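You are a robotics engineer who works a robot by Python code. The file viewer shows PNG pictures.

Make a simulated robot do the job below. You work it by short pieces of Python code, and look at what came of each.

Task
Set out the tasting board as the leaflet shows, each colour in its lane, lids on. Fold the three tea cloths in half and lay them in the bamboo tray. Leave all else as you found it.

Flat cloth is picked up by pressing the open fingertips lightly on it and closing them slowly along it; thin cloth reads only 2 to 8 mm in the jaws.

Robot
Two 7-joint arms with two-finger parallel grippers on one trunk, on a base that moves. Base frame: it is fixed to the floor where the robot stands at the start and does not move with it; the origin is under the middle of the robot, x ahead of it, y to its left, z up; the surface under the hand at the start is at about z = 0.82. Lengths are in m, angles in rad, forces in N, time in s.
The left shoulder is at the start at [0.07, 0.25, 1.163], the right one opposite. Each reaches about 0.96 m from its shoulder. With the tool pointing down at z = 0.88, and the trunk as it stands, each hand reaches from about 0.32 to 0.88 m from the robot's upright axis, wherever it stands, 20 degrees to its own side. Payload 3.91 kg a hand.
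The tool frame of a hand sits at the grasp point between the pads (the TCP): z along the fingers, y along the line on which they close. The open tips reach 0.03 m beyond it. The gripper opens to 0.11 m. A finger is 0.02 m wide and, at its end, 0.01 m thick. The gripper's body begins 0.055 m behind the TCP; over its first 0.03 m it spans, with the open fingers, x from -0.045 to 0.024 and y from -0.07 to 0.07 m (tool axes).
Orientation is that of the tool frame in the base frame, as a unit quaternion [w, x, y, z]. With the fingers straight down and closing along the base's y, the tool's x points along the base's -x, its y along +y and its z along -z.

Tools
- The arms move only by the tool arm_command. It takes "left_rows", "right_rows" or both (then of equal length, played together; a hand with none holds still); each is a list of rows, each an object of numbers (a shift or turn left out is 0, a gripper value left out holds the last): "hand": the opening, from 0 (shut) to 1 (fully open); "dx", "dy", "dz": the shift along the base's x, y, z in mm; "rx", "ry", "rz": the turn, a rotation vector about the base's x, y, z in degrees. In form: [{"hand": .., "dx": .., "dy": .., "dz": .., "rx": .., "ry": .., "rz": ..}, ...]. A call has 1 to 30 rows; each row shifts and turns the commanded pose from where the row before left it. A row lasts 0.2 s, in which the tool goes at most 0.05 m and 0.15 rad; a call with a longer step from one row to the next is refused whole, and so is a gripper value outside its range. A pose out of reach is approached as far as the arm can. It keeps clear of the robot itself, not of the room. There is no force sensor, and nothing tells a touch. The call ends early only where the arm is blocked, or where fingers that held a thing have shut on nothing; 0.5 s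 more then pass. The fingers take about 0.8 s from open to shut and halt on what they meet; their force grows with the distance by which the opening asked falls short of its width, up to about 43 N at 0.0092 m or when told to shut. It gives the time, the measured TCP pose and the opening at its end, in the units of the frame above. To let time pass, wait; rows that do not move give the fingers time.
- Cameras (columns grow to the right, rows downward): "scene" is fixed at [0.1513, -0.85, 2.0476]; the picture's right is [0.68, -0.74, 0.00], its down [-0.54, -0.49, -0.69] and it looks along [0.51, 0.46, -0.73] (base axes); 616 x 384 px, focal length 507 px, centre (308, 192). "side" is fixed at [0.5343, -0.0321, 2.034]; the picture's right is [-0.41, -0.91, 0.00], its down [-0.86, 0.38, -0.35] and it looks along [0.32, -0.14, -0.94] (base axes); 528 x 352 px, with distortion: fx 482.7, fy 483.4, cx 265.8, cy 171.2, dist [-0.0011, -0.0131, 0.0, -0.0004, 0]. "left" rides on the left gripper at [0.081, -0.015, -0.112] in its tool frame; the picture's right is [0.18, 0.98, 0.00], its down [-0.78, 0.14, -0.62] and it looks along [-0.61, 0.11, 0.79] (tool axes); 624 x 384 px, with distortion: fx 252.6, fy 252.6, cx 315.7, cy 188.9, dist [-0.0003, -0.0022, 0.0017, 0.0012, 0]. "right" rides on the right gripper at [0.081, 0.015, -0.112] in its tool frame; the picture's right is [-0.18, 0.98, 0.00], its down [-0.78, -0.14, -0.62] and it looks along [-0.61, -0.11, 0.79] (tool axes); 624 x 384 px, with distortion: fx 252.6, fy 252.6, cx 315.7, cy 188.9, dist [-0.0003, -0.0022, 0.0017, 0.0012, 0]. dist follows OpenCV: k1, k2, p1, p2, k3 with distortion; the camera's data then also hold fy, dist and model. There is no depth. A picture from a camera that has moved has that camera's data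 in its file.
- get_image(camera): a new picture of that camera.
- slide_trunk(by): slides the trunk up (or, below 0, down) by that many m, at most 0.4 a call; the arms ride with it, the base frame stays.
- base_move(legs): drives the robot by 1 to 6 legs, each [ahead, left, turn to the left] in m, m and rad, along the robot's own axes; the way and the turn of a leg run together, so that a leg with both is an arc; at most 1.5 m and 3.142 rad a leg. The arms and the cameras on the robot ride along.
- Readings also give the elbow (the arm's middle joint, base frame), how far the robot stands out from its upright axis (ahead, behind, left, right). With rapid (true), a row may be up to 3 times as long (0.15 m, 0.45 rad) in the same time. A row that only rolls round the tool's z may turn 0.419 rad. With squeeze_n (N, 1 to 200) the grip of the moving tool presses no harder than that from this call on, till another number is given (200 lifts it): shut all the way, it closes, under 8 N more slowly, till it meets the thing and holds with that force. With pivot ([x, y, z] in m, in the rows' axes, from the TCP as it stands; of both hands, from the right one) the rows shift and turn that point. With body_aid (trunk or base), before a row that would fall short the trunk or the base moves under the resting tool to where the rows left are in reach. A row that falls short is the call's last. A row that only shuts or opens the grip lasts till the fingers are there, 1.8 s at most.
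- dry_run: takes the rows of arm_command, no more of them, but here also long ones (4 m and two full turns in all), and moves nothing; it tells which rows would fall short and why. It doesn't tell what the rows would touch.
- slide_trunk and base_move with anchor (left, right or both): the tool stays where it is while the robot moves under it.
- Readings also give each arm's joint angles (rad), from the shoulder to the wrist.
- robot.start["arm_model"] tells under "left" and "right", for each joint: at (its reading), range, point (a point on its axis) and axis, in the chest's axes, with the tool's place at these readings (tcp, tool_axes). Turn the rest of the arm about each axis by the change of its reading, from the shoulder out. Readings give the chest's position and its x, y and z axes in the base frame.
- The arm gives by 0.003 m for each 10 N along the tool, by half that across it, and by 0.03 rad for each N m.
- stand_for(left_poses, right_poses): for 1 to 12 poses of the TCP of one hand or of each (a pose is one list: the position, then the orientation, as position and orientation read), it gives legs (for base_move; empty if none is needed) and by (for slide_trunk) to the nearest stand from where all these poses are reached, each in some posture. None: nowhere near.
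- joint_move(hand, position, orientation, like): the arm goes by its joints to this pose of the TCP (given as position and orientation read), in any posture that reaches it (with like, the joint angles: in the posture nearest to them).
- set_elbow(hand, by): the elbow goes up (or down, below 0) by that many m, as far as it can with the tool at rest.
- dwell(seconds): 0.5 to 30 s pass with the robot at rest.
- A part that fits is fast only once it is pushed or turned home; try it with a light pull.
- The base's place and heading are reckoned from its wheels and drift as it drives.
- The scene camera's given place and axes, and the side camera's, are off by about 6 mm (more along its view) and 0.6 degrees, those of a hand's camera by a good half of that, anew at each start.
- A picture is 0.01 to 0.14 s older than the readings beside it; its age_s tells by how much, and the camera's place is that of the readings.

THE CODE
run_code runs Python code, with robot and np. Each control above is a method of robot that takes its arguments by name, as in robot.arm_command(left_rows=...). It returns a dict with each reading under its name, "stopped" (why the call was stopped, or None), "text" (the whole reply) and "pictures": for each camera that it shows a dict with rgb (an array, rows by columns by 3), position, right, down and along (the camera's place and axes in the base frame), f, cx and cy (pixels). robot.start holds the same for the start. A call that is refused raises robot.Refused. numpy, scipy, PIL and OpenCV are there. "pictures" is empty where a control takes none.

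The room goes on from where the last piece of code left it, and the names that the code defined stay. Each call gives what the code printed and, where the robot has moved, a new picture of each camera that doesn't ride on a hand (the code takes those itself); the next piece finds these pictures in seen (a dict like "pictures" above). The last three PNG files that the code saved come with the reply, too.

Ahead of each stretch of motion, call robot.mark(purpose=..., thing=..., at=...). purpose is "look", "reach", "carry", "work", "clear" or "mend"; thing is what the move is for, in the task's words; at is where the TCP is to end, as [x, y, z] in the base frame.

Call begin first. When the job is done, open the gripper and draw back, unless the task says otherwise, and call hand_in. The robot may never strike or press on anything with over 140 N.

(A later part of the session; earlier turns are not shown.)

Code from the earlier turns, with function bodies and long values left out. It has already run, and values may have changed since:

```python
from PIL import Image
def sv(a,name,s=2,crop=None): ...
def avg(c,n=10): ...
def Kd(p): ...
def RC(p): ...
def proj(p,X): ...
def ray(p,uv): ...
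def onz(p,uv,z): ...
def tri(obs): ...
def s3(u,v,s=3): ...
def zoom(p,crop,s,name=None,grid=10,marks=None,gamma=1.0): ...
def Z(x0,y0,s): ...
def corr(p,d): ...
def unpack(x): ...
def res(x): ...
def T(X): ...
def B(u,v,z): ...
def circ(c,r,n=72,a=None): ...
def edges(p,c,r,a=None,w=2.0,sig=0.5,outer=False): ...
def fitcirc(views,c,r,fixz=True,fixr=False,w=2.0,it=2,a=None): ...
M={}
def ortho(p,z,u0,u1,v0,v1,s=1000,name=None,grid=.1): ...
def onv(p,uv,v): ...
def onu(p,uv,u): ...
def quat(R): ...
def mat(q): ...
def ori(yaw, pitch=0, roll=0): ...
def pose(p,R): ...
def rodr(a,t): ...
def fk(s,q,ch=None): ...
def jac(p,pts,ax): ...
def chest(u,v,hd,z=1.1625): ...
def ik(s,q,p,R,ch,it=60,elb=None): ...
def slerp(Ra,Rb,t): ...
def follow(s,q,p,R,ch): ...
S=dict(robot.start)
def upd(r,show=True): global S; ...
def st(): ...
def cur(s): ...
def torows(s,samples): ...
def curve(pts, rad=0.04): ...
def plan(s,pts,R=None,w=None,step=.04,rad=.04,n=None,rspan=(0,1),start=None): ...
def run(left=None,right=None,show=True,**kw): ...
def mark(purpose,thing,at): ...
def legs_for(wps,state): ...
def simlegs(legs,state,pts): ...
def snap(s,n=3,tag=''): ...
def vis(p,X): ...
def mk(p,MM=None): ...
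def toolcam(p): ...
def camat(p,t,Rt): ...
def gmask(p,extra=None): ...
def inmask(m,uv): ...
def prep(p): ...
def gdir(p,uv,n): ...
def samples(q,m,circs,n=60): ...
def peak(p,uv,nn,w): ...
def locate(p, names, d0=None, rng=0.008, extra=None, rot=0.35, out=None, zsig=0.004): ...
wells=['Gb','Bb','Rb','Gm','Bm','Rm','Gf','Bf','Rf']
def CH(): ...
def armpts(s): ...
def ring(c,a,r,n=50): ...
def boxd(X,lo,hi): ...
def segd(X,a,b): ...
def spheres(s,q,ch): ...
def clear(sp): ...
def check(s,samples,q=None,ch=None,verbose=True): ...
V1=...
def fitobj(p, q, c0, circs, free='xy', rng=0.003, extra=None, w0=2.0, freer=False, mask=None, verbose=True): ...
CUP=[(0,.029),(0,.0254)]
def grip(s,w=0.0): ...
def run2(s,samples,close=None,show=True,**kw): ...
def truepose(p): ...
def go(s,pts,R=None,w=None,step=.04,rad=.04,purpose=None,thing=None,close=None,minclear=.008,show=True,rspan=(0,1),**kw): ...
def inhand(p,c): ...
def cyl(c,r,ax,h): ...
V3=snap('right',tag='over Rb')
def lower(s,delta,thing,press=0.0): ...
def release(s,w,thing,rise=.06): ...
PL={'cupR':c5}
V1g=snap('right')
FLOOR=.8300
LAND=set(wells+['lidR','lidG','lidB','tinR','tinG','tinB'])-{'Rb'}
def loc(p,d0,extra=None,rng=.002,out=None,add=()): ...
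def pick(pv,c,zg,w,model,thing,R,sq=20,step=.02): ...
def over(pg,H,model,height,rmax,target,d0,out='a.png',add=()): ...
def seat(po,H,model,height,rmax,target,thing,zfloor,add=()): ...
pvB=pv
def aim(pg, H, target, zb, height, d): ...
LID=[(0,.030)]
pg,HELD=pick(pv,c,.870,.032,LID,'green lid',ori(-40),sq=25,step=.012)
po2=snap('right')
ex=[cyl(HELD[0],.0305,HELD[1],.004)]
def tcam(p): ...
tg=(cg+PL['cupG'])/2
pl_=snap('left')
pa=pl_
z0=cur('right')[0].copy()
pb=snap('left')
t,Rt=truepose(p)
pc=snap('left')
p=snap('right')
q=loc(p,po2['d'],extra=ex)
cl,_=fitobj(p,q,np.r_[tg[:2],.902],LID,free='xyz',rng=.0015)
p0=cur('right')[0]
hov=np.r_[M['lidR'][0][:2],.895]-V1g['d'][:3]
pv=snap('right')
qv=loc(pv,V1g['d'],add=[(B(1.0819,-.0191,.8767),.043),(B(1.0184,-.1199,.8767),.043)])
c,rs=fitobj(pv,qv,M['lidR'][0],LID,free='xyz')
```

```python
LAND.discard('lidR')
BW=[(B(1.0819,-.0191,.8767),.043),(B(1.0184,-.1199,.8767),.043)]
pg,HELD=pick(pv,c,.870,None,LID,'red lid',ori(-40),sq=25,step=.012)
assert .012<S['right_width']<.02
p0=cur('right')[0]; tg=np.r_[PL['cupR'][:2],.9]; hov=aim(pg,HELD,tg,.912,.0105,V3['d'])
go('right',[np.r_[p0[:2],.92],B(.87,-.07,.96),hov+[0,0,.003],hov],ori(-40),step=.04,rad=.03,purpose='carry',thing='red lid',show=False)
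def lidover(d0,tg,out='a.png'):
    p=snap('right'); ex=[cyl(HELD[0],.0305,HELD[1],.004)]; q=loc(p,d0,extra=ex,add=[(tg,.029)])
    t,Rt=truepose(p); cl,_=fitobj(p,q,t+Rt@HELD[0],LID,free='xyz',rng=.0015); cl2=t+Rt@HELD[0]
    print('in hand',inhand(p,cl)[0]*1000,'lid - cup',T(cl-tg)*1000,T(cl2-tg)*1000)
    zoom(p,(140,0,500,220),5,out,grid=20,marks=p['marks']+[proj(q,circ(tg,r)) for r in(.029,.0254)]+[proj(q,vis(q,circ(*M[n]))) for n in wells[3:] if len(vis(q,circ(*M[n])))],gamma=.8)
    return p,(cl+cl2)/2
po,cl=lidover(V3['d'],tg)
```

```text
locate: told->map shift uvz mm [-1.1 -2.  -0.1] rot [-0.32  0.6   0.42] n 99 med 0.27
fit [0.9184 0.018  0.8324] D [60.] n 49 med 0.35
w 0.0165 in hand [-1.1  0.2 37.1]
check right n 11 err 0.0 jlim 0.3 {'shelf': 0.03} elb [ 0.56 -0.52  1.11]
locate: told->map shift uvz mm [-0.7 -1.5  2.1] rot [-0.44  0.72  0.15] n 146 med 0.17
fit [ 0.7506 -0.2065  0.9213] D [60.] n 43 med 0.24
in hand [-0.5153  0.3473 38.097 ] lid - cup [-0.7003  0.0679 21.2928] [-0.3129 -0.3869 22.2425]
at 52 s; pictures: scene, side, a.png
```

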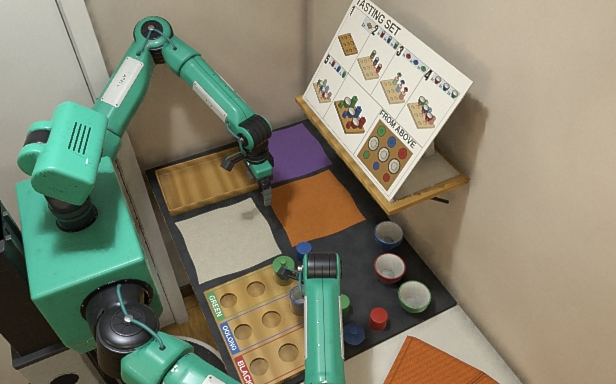

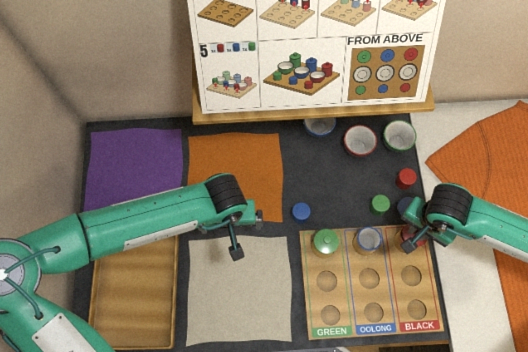

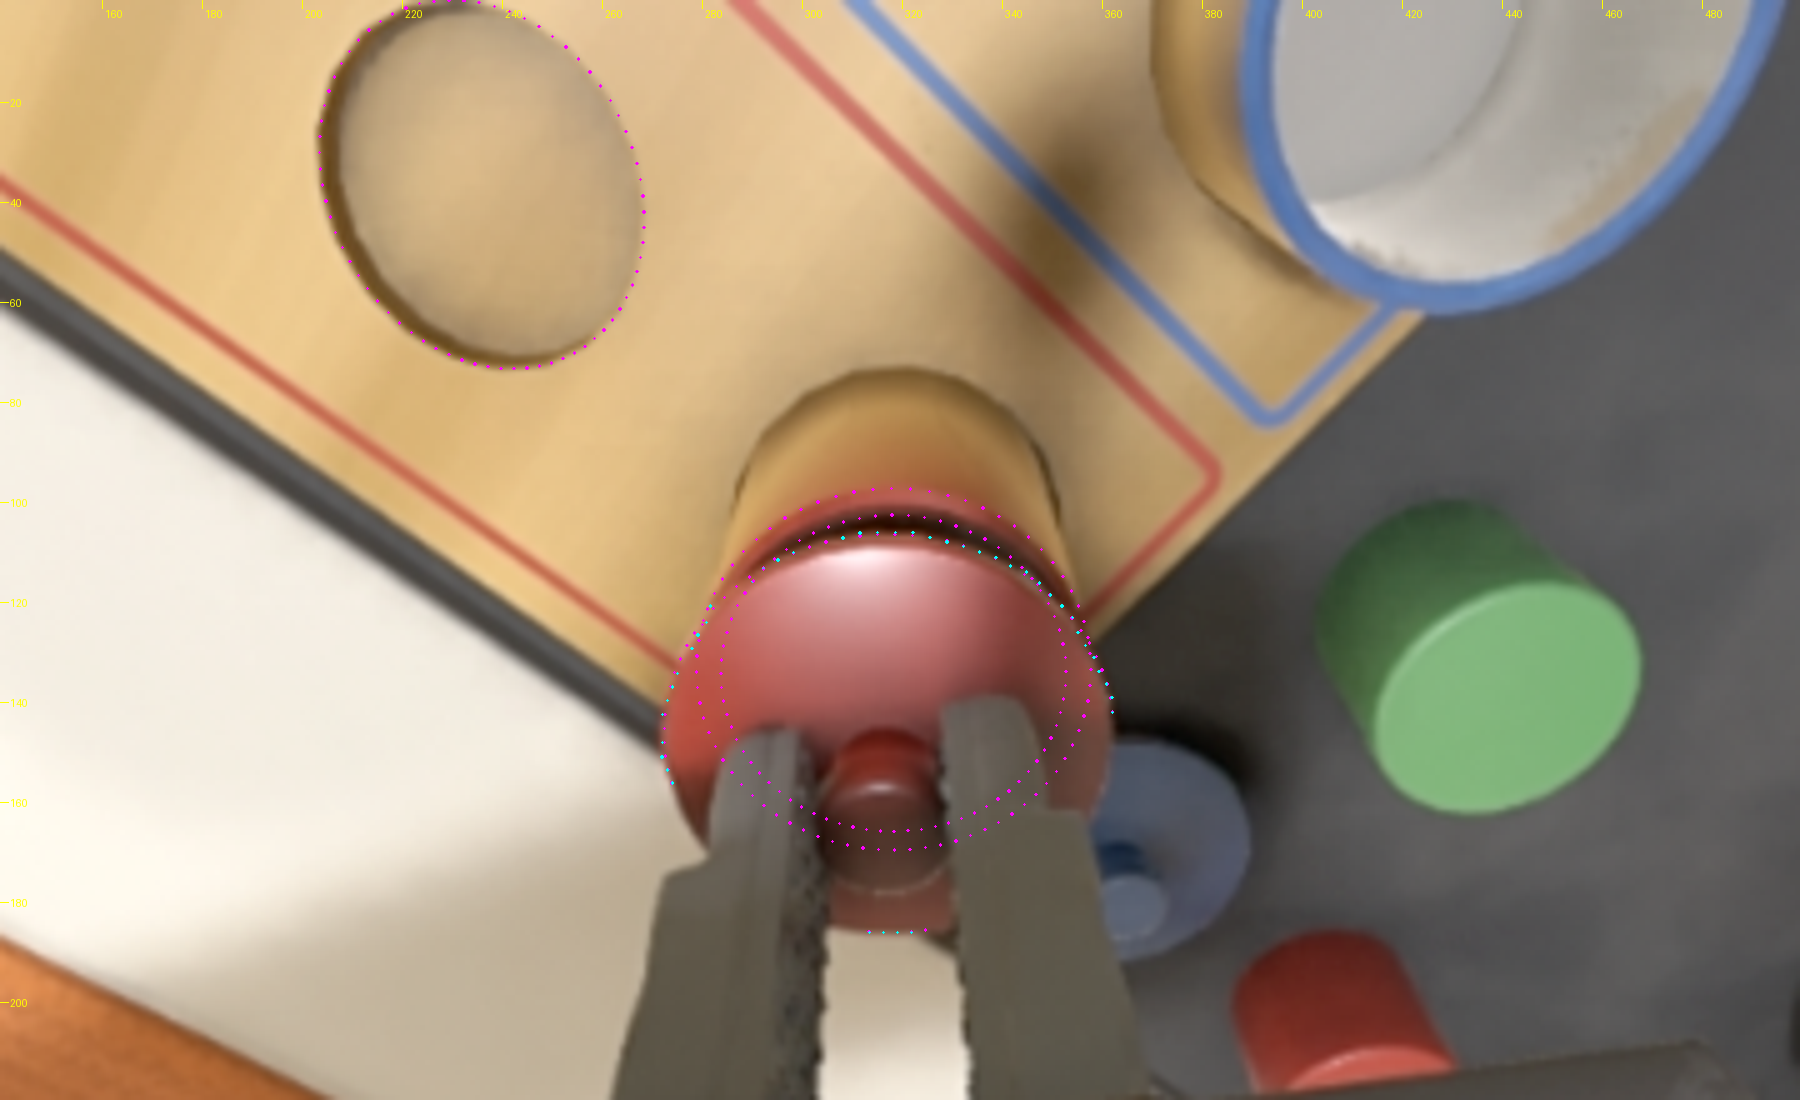

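```python
def lidset(po,cl,tg,thing):
    lower('right',np.r_[tg[:2],.9008]-cl,thing)
    p=snap('right'); ex=[cyl(HELD[0],.0305,HELD[1],.004)]; q=loc(p,po['d'],extra=ex); t,Rt=truepose(p); c,_=fitobj(p,q,t+Rt@HELD[0],LID,free='xyz',rng=.0015)
    print('lid - cup',T(c-tg)*1000); assert c[2]<.9035
    release('right',.034,thing); return c
PL['lidR']=lidset(po,cl,tg,'red lid')
p0=cur('right')[0]; hov=np.r_[M['lidB'][0][:2],.897]-po['d'][:3]
go('right',[np.r_[p0[:2],.967],np.r_[hov[:2],.967],hov],ori(-40),step=.03,rad=.018,purpose='reach',thing='blue lid',show=False)
pv=snap('right'); qv=loc(pv,po['d'],add=BW)
c,rs=fitobj(pv,qv,M['lidB'][0],LID,free='xyz')
zoom(pv,(0,0,624,280),3,'a.png',grid=20,marks=pv['marks'])
```

```text
short of aim mm [-0.3  0.1  1.4] w 0.0165 None
locate: told->map shift uvz mm [-0.6 -1.1  2.2] rot [-0.47  0.84  0.09] n 133 med 0.17
fit [ 0.7514 -0.2067  0.9029] D [60.] n 43 med 0.4
lid - cup [ 0.107  -0.12    2.9314]
check right n 8 err 0.0 jlim 0.31 {} elb [ 0.59 -0.5   1.09]
locate: told->map shift uvz mm [-1.  -1.8  0.9] rot [-0.24  0.82  0.32] n 126 med 0.24
fit [ 0.8387 -0.2325  0.8324] D [60.] n 65 med 0.18
at 56 s; pictures: scene, side, a.png
```

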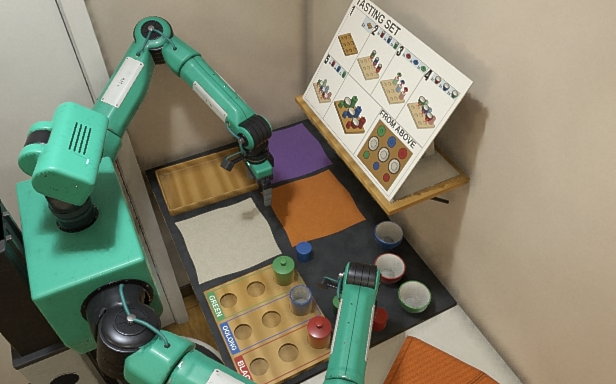

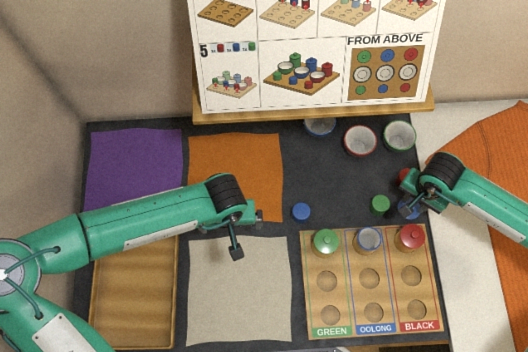

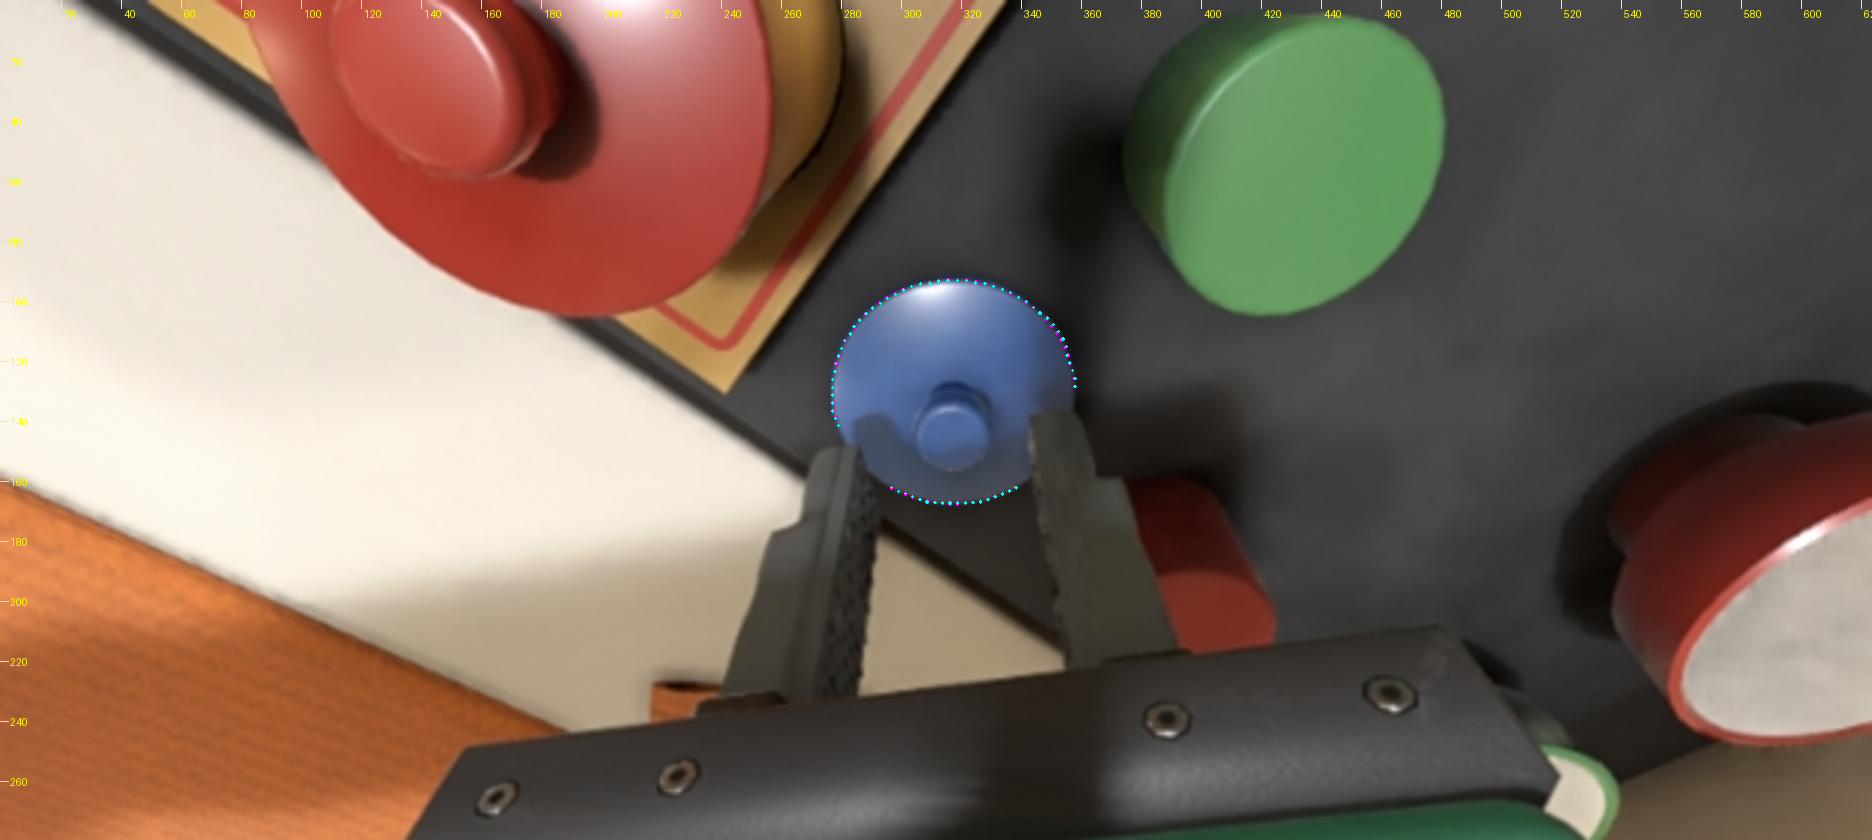

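```python
cb,_=fitobj(po,tcam(po),np.r_[PL['cupB'][:2],.900],CUP,free='xy',rng=.001)
LAND.discard('lidB')
pg,HELD=pick(pv,c,.870,None,LID,'blue lid',ori(-40),sq=25,step=.012)
assert .012<S['right_width']<.02
p0=cur('right')[0]; tg=np.r_[(PL['cupB'][:2]+cb[:2])/2,.9]; hov=aim(pg,HELD,tg,.912,.0105,(V3['d']+po2['d'])/2)
go('right',[np.r_[p0[:2],.955],B(.815,-.15,.964),hov],ori(-40),step=.04,rad=.03,purpose='carry',thing='blue lid',show=False)
po,cl=lidover((V3['d']+po2['d'])/2,tg)
```

```text
fit [ 0.7514 -0.103   0.9   ] D [58.  50.8] n 90 med 0.16
locate: told->map shift uvz mm [-1.6 -1.6  0.1] rot [-0.05  0.03 -0.  ] n 55 med 0.17
fit [ 0.8382 -0.2332  0.8317] D [60.] n 50 med 0.15
w 0.0165 in hand [-0.7  0.1 37.9]
check right n 8 err 0.0 jlim 0.29 {} elb [ 0.64 -0.45  1.1 ]
locate: told->map shift uvz mm [-1.  -1.8  1.6] rot [-0.3   0.38  0.19] n 232 med 0.23
fit [ 0.7509 -0.1016  0.9225] D [60.] n 44 med 0.3
in hand [-0.1536  0.5129 37.1872] lid - cup [-0.542   1.344  22.4736] [-0.4013  0.6443 21.7191]
at 60 s; pictures: scene, side, a.png
```

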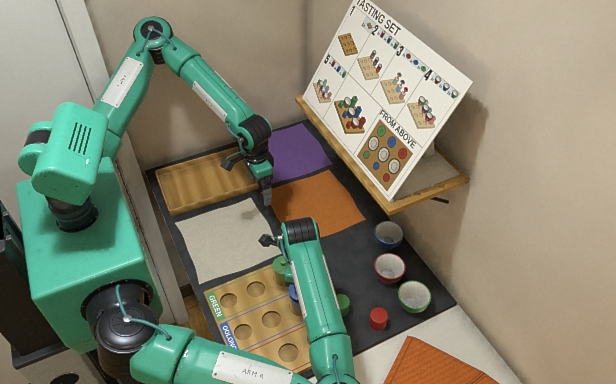

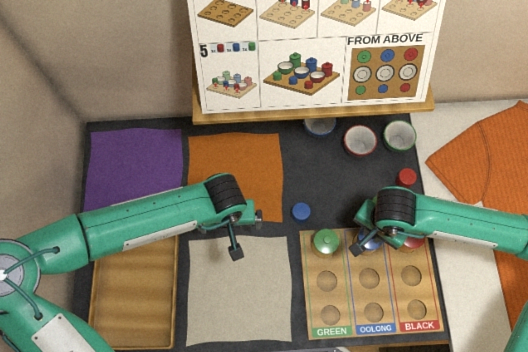

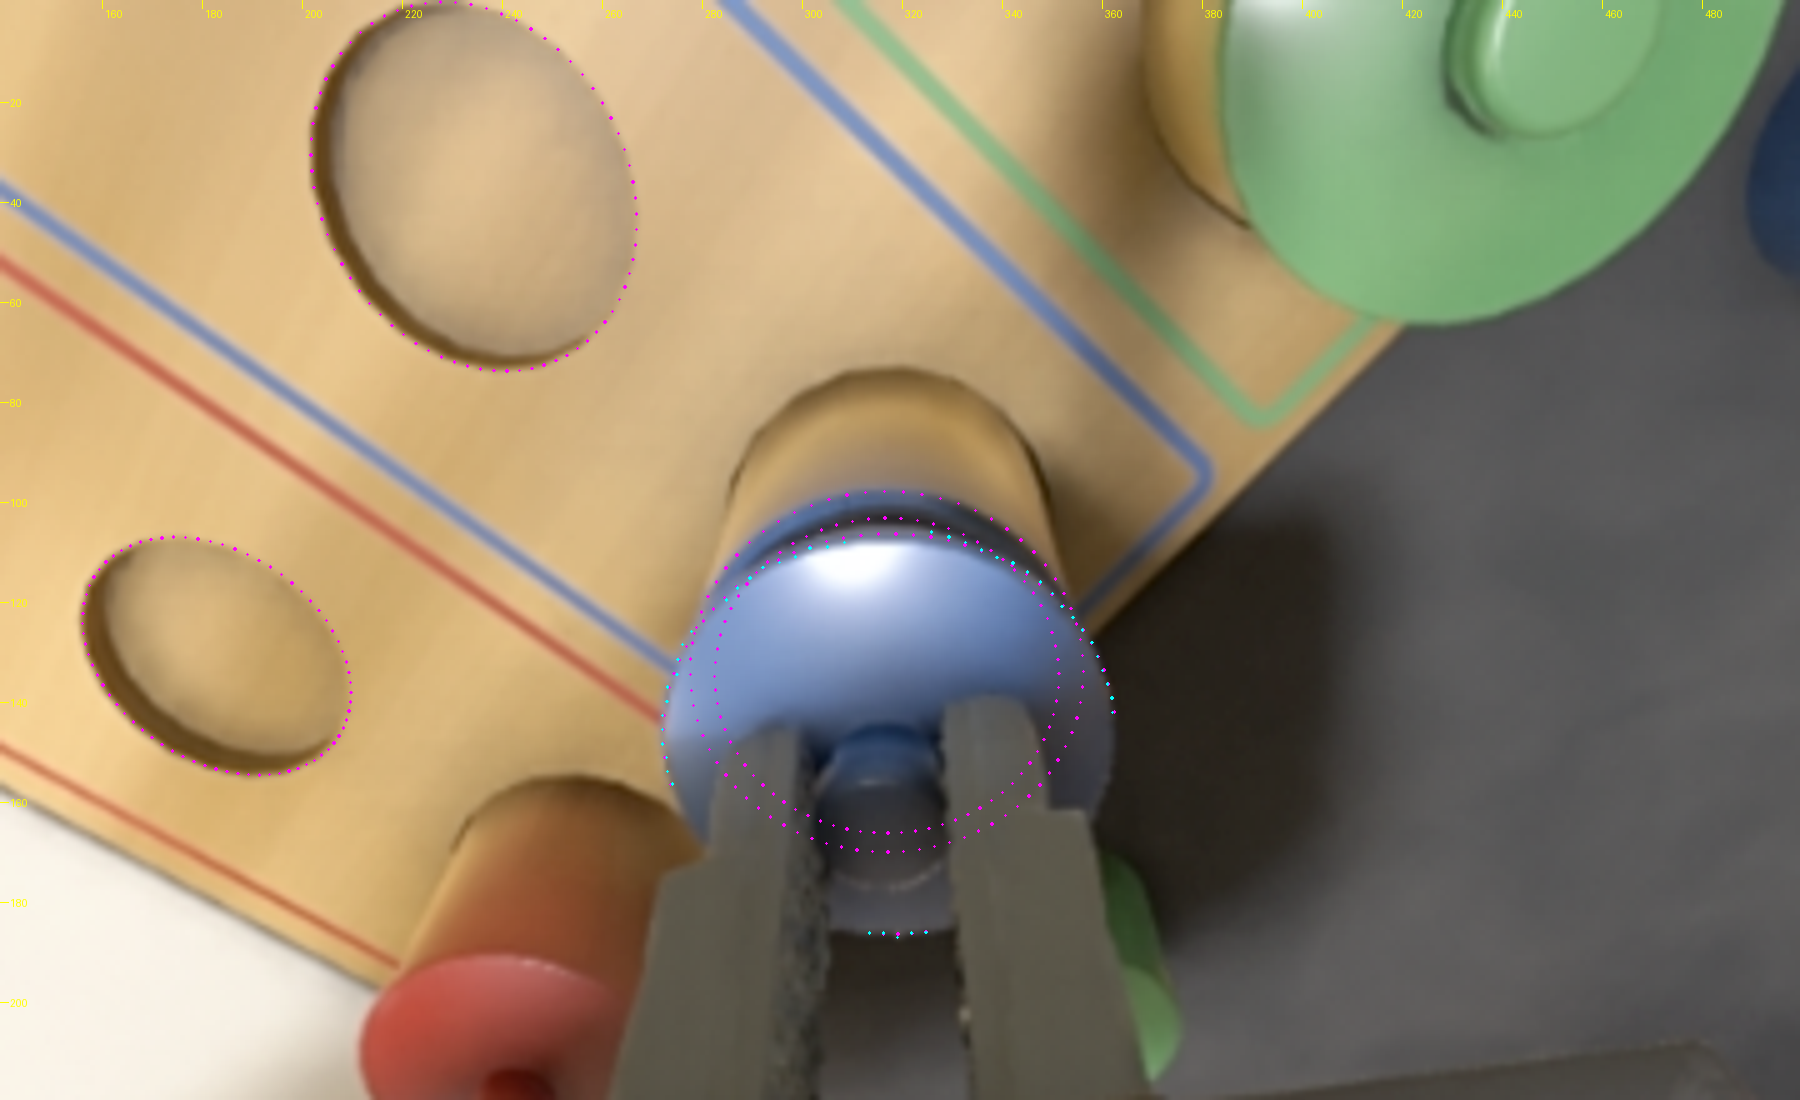

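```python
PL['lidB']=lidset(po,cl,tg,'blue lid')
BOWL=[(0,.0431),(0,.0396)]
p0=cur('right')[0]; hov=B(1.0184,-.1199,.918)-pvB['d'][:3]
sm=plan('right',[np.r_[p0[:2],.968],B(.85,-.11,.962),B(.95,-.117,.925),hov],ori(-40),step=.04,rad=.02)
sm=[(p,R,None if i<1 else .102) for i,(p,R,h) in enumerate(sm)]
q_,cl_,e_=check('right',sm); assert cl_>.01
mark('reach','red bowl',hov); run2('right',sm)
pv=snap('right'); qv=loc(pv,V1['d'],add=BW)
c,rs=fitobj(pv,qv,BW[1][0],BOWL,free='xyz')
cG,rs=fitobj(pv,qv,M['bowlG'][0],BOWL,free='xy')
zoom(pv,(0,0,624,280),3,'a.png',grid=20,marks=pv['marks'])
```

```text
short of aim mm [-0.  -0.8  1.3] w 0.0165 None
locate: told->map shift uvz mm [-1.2 -2.   1.6] rot [-0.28  0.35  0.34] n 208 med 0.21
fit [ 0.7513 -0.1042  0.9025] D [60.] n 48 med 0.36
lid - cup [-0.0978 -1.2805  2.5299]
check right n 9 err 0.0 jlim 0.29 {'shelf': 0.032, 'strut': 0.017, 'back': 0.059} elb [ 0.71 -0.33  1.1 ]
left T [0.7817 0.2212 0.9996] w 0.1099 q [ 2.14  0.66 -2.17  2.05 -1.27  1.18 -1.93] elb [0.636 0.537 1.326]
right T [ 1.0187 -0.1177  0.9173] w 0.1023 q [ 1.4   0.4  -1.39  1.12 -1.76  1.61 -1.77] elb [ 0.714 -0.336  1.102]
t 63.9 base [0.2792, -0.0414, -0.373] chest z 1.1604
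locate: told->map shift uvz mm [-0.2 -1.6 -0.9] rot [-0.68  0.66  0.34] n 187 med 0.28
fit [ 1.0185 -0.1201  0.877 ] D [86.2 79.2] n 175 med 0.2
fit [ 1.0265 -0.2256  0.8767] D [86.2 79.2] n 15 med 0.12
at 64 s; pictures: scene, side, a.png
```

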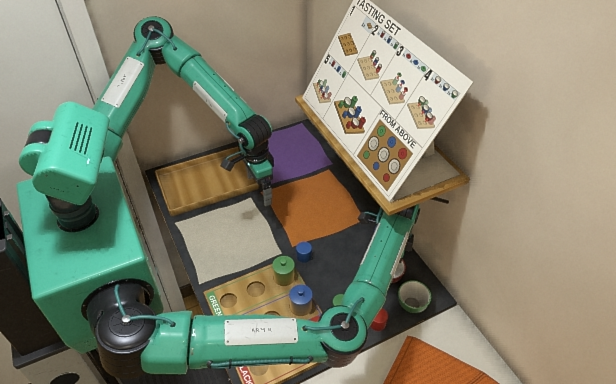

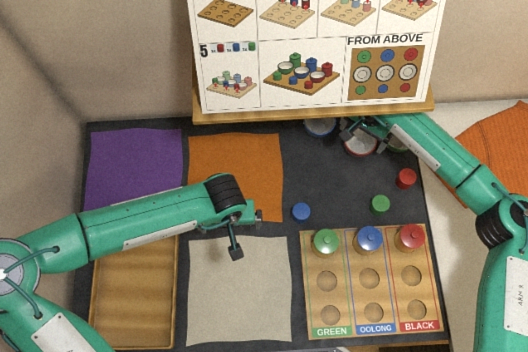

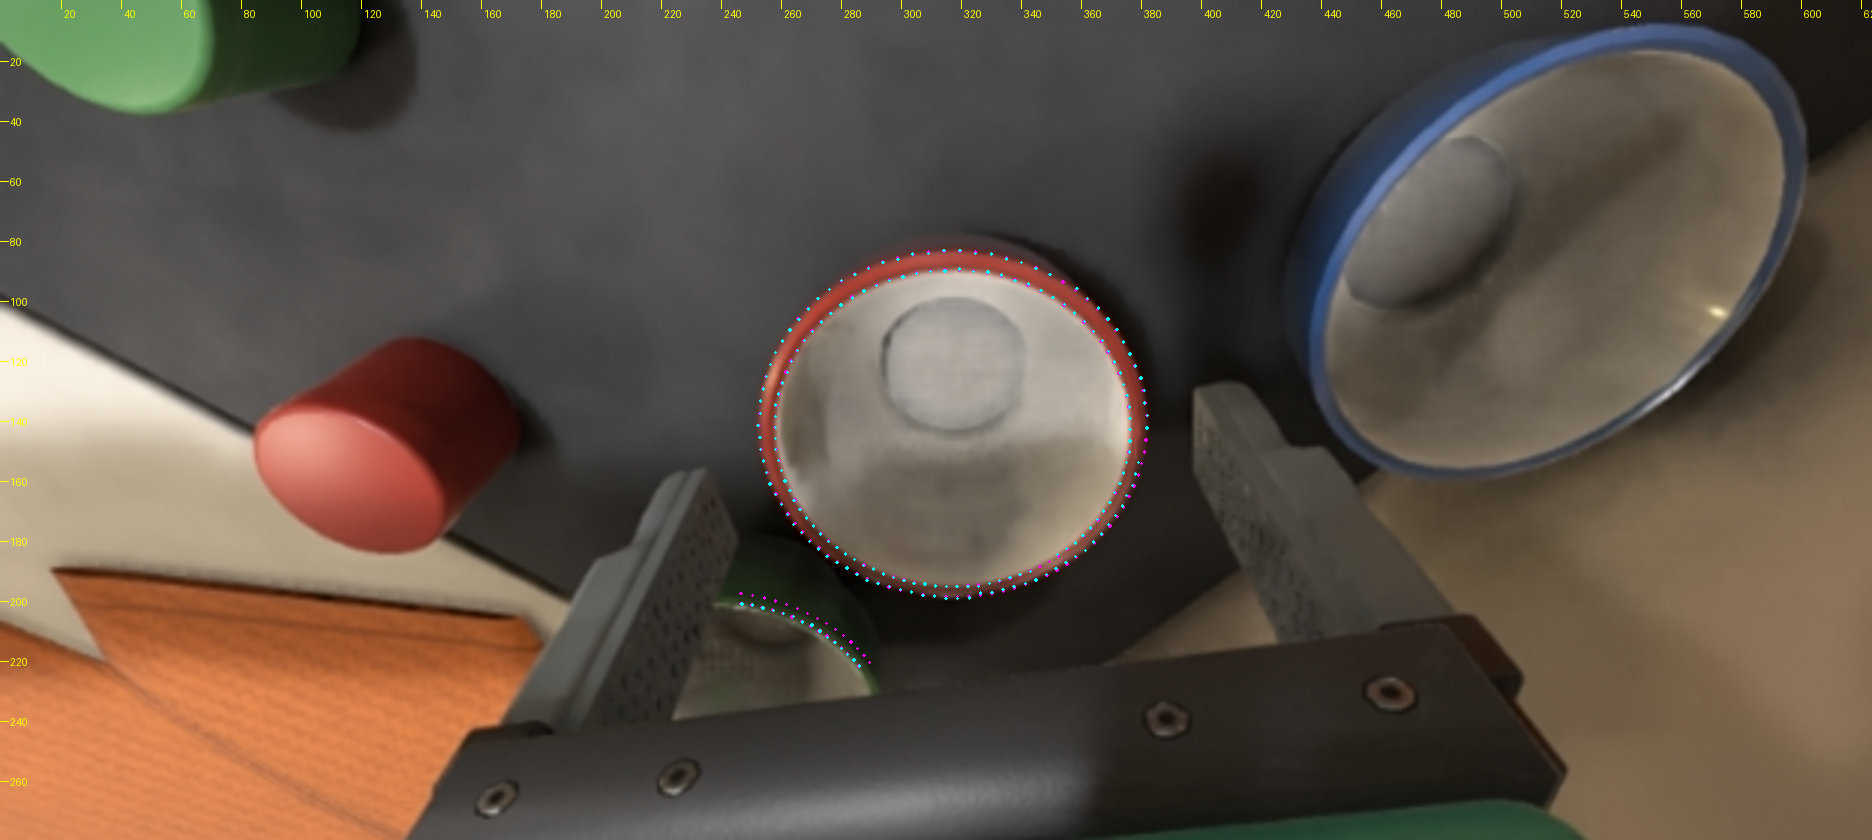

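```python
pv['marks']=[]; bi,rb=fitobj(pv,qv,np.r_[c[:2],.830],[(0,.019)],free='z',freer=True,rng=0,w0=4)
BIN=(bi[2]-c[2],float(rb[0])); print(BIN)
pg,HELD=pick(pv,c,.888,.099,BOWL,'red bowl',ori(-40),sq=20,step=.012)
assert .08<S['right_width']<.088
pg['marks']=[]; fitobj(pg,tcam(pg),np.r_[c[:2],bi[2]],[(0,BIN[1])],rng=.002)
p0=cur('right')[0]; wl=M['Rm'][0]; hov=aim(pg,HELD,wl,.862,.055,V3['d'])
go('right',[np.r_[p0[:2],.912],B(.93,-.11,.945),B(.858,-.115,.958),B(.845,-.13,1.005),np.r_[hov[:2],1.005],hov],ori(-40),step=.035,rad=.025,purpose='carry',thing='red bowl')
LIDS=[(np.r_[PL[k][:2],.9022],.030) for k in('lidR','lidG','lidB')]
po,bot,cc=over(pg,HELD,BOWL,.055,.044,wl,V3['d'])
b2,_=fitobj(po,tcam(po),cc+[0,0,BIN[0]],[(0,BIN[1])],rng=.002); print('inner bottom - well',T(b2-wl)*1000)
```

```text
fit [ 1.0185 -0.1201  0.83  ] D [38.3] n 82 med 0.38
(np.float64(-0.046938774759928914), 0.019160789884944737)
locate: told->map shift uvz mm [-0.2 -2.1  1.1] rot [-0.08  0.21  0.21] n 62 med 0.26
fit [ 1.0184 -0.1213  0.8787] D [86.2 79.2] n 108 med 0.2
w 0.0851 in hand [-0.3 -0.3 11.8]
fit [ 1.0166 -0.1189  0.83  ] D [38.3] n 57 med 0.46
check right n 17 err 0.0 jlim 0.11 {'shelf': 0.028, 'strut': 0.026} elb [ 0.52 -0.55  1.1 ]
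left T [0.7815 0.22   0.9999] w 0.1099 q [ 2.14  0.66 -2.17  2.05 -1.26  1.18 -1.93] elb [0.636 0.537 1.324]
right T [ 0.666  -0.2056  0.9262] w 0.0851 q [ 1.24  1.13 -1.35  2.4  -1.73  1.62 -1.21] elb [ 0.52  -0.548  1.103]
t 70.2 base [0.2792, -0.0414, -0.373] chest z 1.1592
locate: told->map shift uvz mm [-1.3 -2.1  2.7] rot [-0.07  0.6   0.22] n 119 med 0.22
fit [ 0.665  -0.2084  0.9162] D [86.2 79.2] n 109 med 0.29
in hand [-0.7 -0.3 12.7] bottom - target mm [-1.1 -1.8 20.3]
fit [ 0.6652 -0.2084  0.8693] D [38.3] n 58 med 0.36
inner bottom - well [-0.3926 -1.9712 28.3911]
at 70 s; pictures: scene, side, a.png
```

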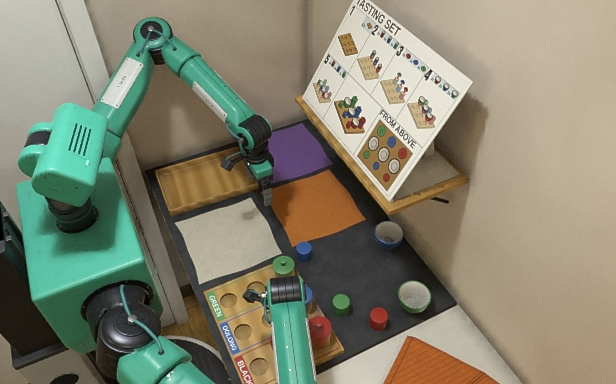

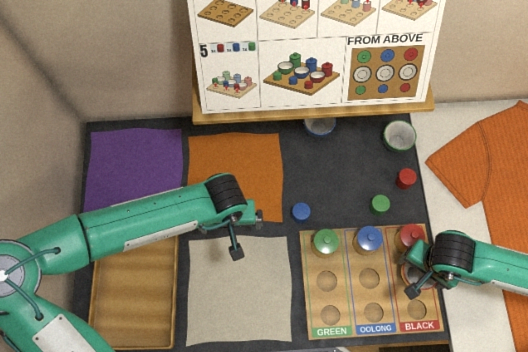

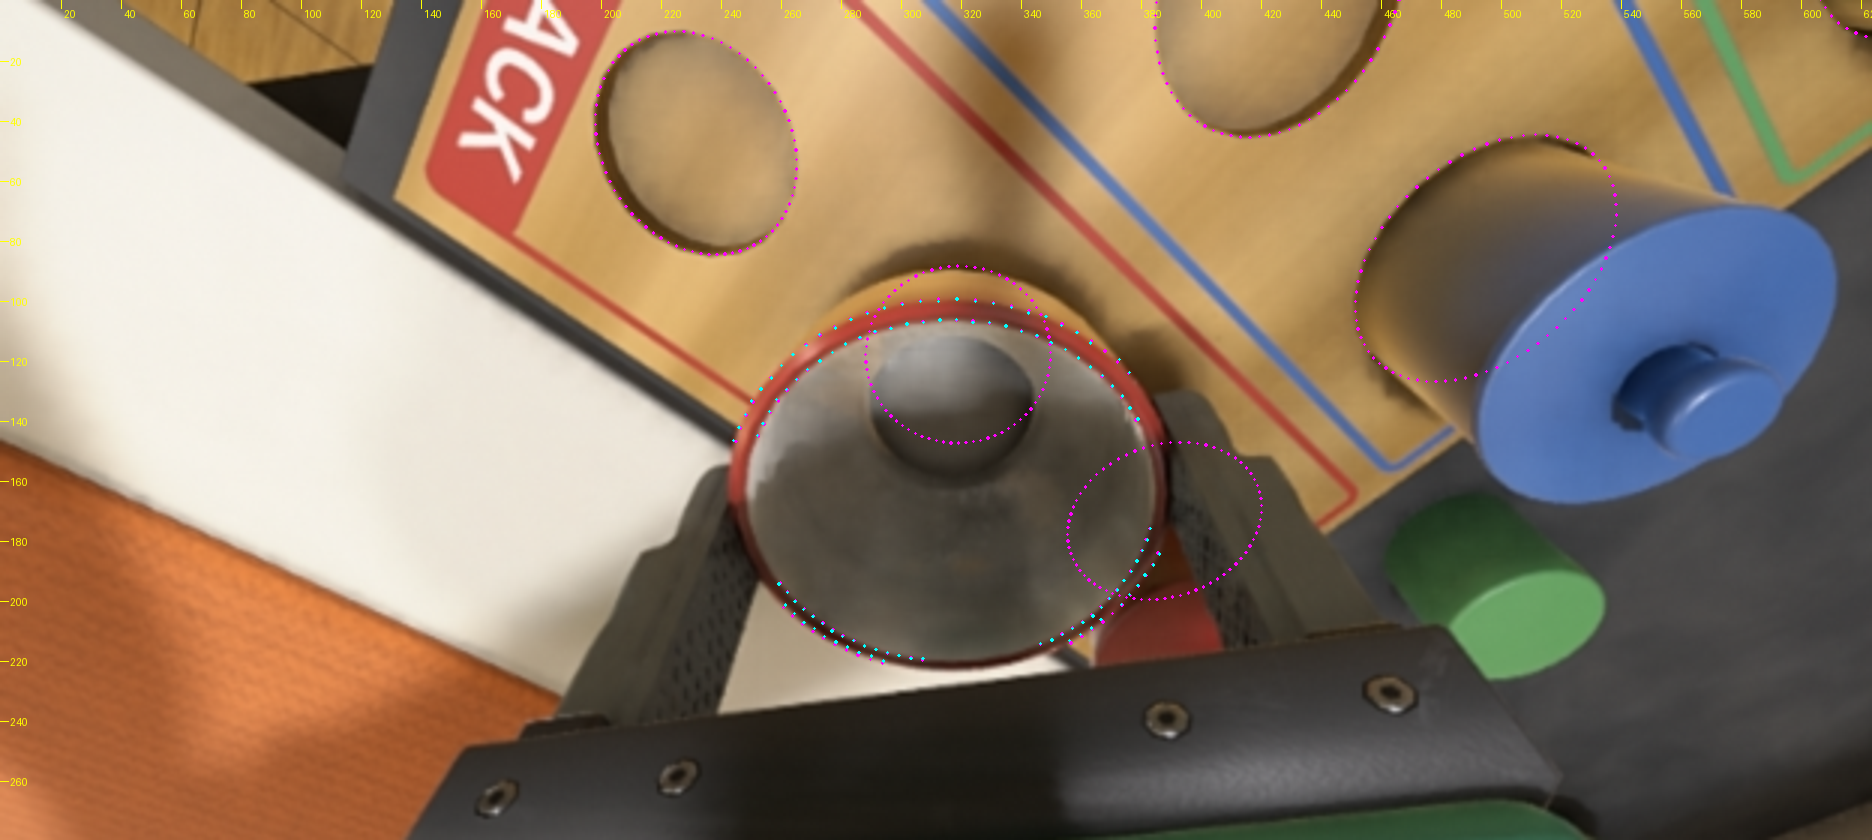

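```python
bot=np.r_[(bot[:2]+b2[:2])/2,bot[2]]
lower('right',np.r_[wl[:2],FLOOR]-bot,'red bowl')
ps,cc,ok=seat(po,HELD,BOWL,.055,.044,wl,'red bowl',FLOOR)
zoom(ps,(0,0,624,280),3,'b.png',grid=20,marks=ps['marks'])
assert ok
release('right',.1,'red bowl'); LAND.discard('Rm')
p=snap('right'); q=loc(p,ps['d'],extra=[cyl(HELD[0],.044,HELD[1],.055)]); PL['bowlR'],_=fitobj(p,q,cc,BOWL,free='xyz',rng=.001)
p0=cur('right')[0]; hov=B(1.0265,-.2262,.918)-pv['d'][:3]
go('right',[np.r_[p0[:2],.972],B(.84,-.215,.968),B(.95,-.223,.93),hov],ori(-40),w=.1,step=.04,rad=.022,purpose='reach',thing='green bowl')
pv=snap('right'); qv=loc(pv,pv['d'],add=[BW[0],(B(1.0265,-.2262,.8767),.0431)])
c,rs=fitobj(pv,qv,B(1.0265,-.2262,.8767),BOWL,free='xyz')
zoom(pv,(0,0,624,280),3,'a.png',grid=20,marks=pv['marks'])
```

```text
short of aim mm [-0.4  0.4  0.5] w 0.0851 None
locate: told->map shift uvz mm [-1.5 -2.3  2.5] rot [0.11 0.68 0.2 ] n 120 med 0.22
fit [ 0.6652 -0.2063  0.8851] D [86.2 79.2] n 107 med 0.33
seat error mm [-0.4  0.1  0.1] slip [-0.6  0.   1.1]
locate: told->map shift uvz mm [-1.8 -2.2  2.8] rot [-0.06  0.5   0.21] n 103 med 0.18
fit [ 0.6646 -0.2052  0.8859] D [86.2 79.2] n 138 med 0.24
check right n 14 err 0.0 jlim 0.12 {'shelf': 0.04, 'strut': 0.044, 'back': 0.051} elb [ 0.69 -0.38  1.1 ]
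left T [0.7817 0.2205 0.9996] w 0.1099 q [ 2.13  0.66 -2.17  2.05 -1.27  1.18 -1.93] elb [0.636 0.536 1.327]
right T [ 1.0276 -0.2242  0.9186] w 0.1003 q [ 1.39  0.55 -1.36  1.08 -1.76  1.6  -1.94] elb [ 0.689 -0.387  1.104]
t 75.3 base [0.2792, -0.0414, -0.373] chest z 1.1623
Traceback (most recent call last):
  File "code40", line 11, in <module>
    pv=snap('right'); qv=loc(pv,pv['d'],add=[BW[0],(B(1.0265,-.2262,.8767),.0431)])
                                ~~^^^^^
KeyError: 'd'
at 75 s; pictures: scene, side, b.png
```

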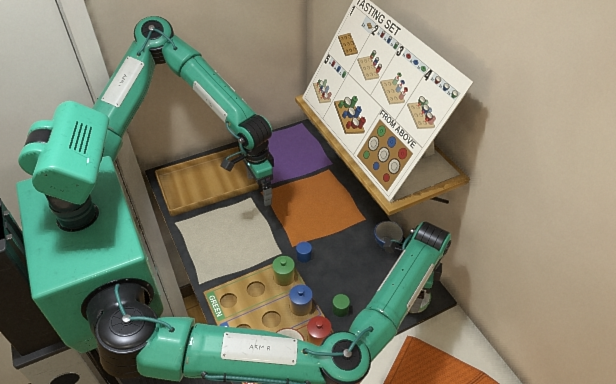

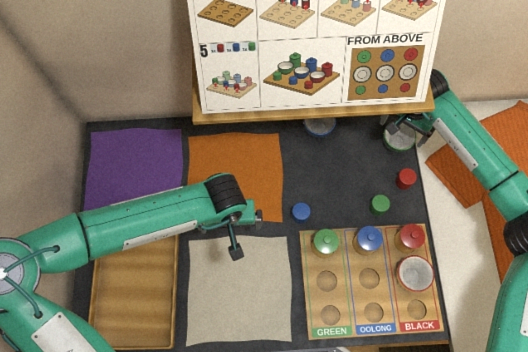

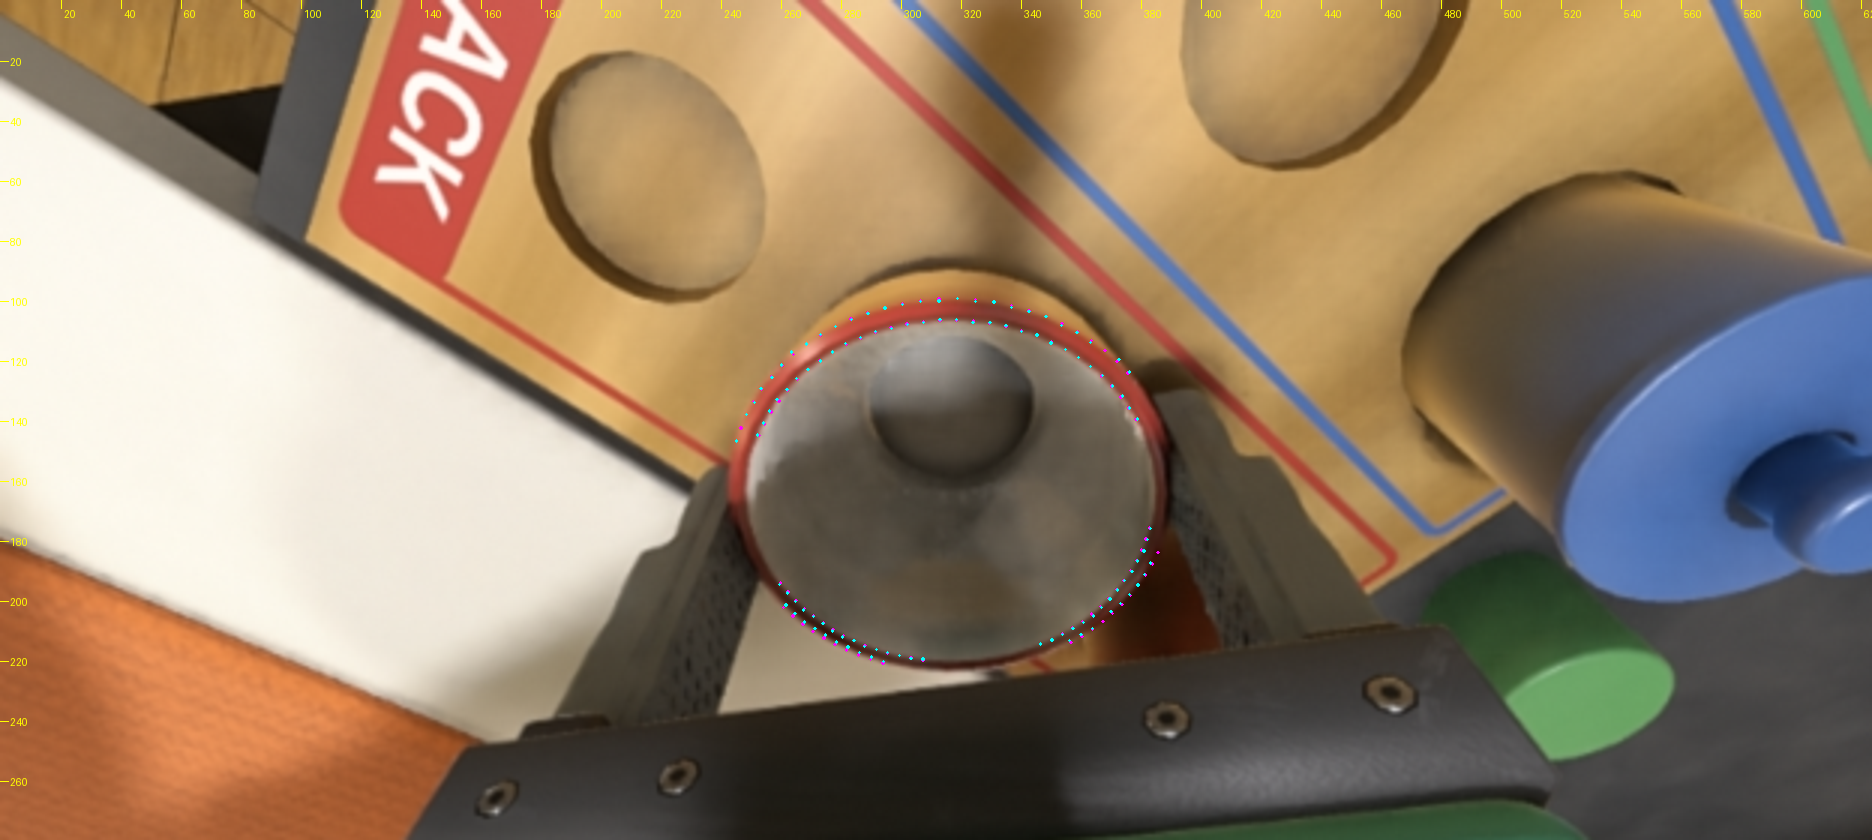

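```python
dF=np.r_[B(-.0002,-.0016,-.0005),V1['d'][3:]]
qv=loc(pv,dF,add=[BW[0],(B(1.0265,-.2262,.8767),.0431),(B(1.0265,-.2262,.8767),.0396)])
c,rs=fitobj(pv,qv,B(1.0265,-.2262,.8767),BOWL,free='xyz')
zoom(pv,(0,0,624,280),3,'b.png',grid=20,marks=pv['marks'])
assert np.abs(T(c-truepose(pv)[0])[:2]).max()<.003
_loc=loc
def loc(p,d0,extra=None,rng=.002,out=None,add=()):
    try: return _loc(p,d0,extra,rng,out,add)
    except Exception as e:
        print('no landmarks',e); p['d']=np.array(d0); return tcam(p)
def pick(pv,c,zg,w,model,thing,R,sq=20,step=.02):
    g=np.r_[c[:2],zg]-pv['d'][:3]; mark('reach',thing,g)
    run2('right',plan('right',[g],R,w=w,step=step),close=0,squeeze_n=sq,show=False)
    p=snap('right',tag='grip '+thing); p['d']=pv['d'].copy(); q=tcam(p); cc,_=fitobj(p,q,c,model,free='xyz',rng=.002); h=inhand(p,cc)
    print('w',S['right_width'],'in hand',(h[0]*1000).round(1)); return p,h
pg,HELD=pick(pv,c,.888,None,BOWL,'green bowl',ori(-40),sq=20,step=.012)
assert .08<S['right_width']<.088
p0=cur('right')[0]; wl=M['Gm'][0]; hov=aim(pg,HELD,wl,.862,.055,po2['d'])
go('right',[np.r_[p0[:2],.915],B(.96,-.15,.935),B(.86,-.07,.958),B(.84,-.06,1.005),np.r_[hov[:2],1.005],hov],ori(-40),step=.04,rad=.025,purpose='carry',thing='green bowl')
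po,bot,cc=over(pg,HELD,BOWL,.055,.044,wl,po2['d'])
b2,_=fitobj(po,tcam(po),cc+[0,0,BIN[0]],[(0,BIN[1])],rng=.002); print('inner bottom - well',T(b2-wl)*1000)
```

```text
locate: told->map shift uvz mm [-0.1 -1.  -0.4] rot [-0.46  0.65  0.65] n 153 med 0.26
fit [ 1.0266 -0.2262  0.8766] D [86.2 79.2] n 179 med 0.21
fit [ 1.027  -0.2272  0.8767] D [86.2 79.2] n 103 med 0.2
w 0.0842 in hand [-1.3 -0.2 10.9]
check right n 17 err 0.0 jlim 0.2 {'shelf': 0.027, 'strut': 0.036, 'back': 0.055} elb [ 0.7  -0.36  1.06]
left T [0.7816 0.2211 0.9999] w 0.1099 q [ 2.14  0.66 -2.17  2.05 -1.26  1.18 -1.93] elb [0.635 0.537 1.325]
right T [0.6646 0.0044 0.9274] w 0.0842 q [ 1.36  0.48 -1.49  2.24 -1.74  1.67 -0.71] elb [ 0.7   -0.363  1.085]
t 81.7 base [0.2792, -0.0414, -0.373] chest z 1.1594
locate: told->map shift uvz mm [ 0.1 -2.7  2.9] rot [0.2  0.96 0.11] n 208 med 0.33
fit [0.6656 0.0007 0.9191] D [86.2 79.2] n 96 med 0.29
in hand [-1.5 -0.2 11.2] bottom - target mm [ 0.1 -0.2 23.2]
fit [0.6656 0.0015 0.8722] D [38.3] n 81 med 0.44
inner bottom - well [ 0.1299 -0.0863 31.2905]
at 82 s; pictures: scene, side, b.png, a.png
```

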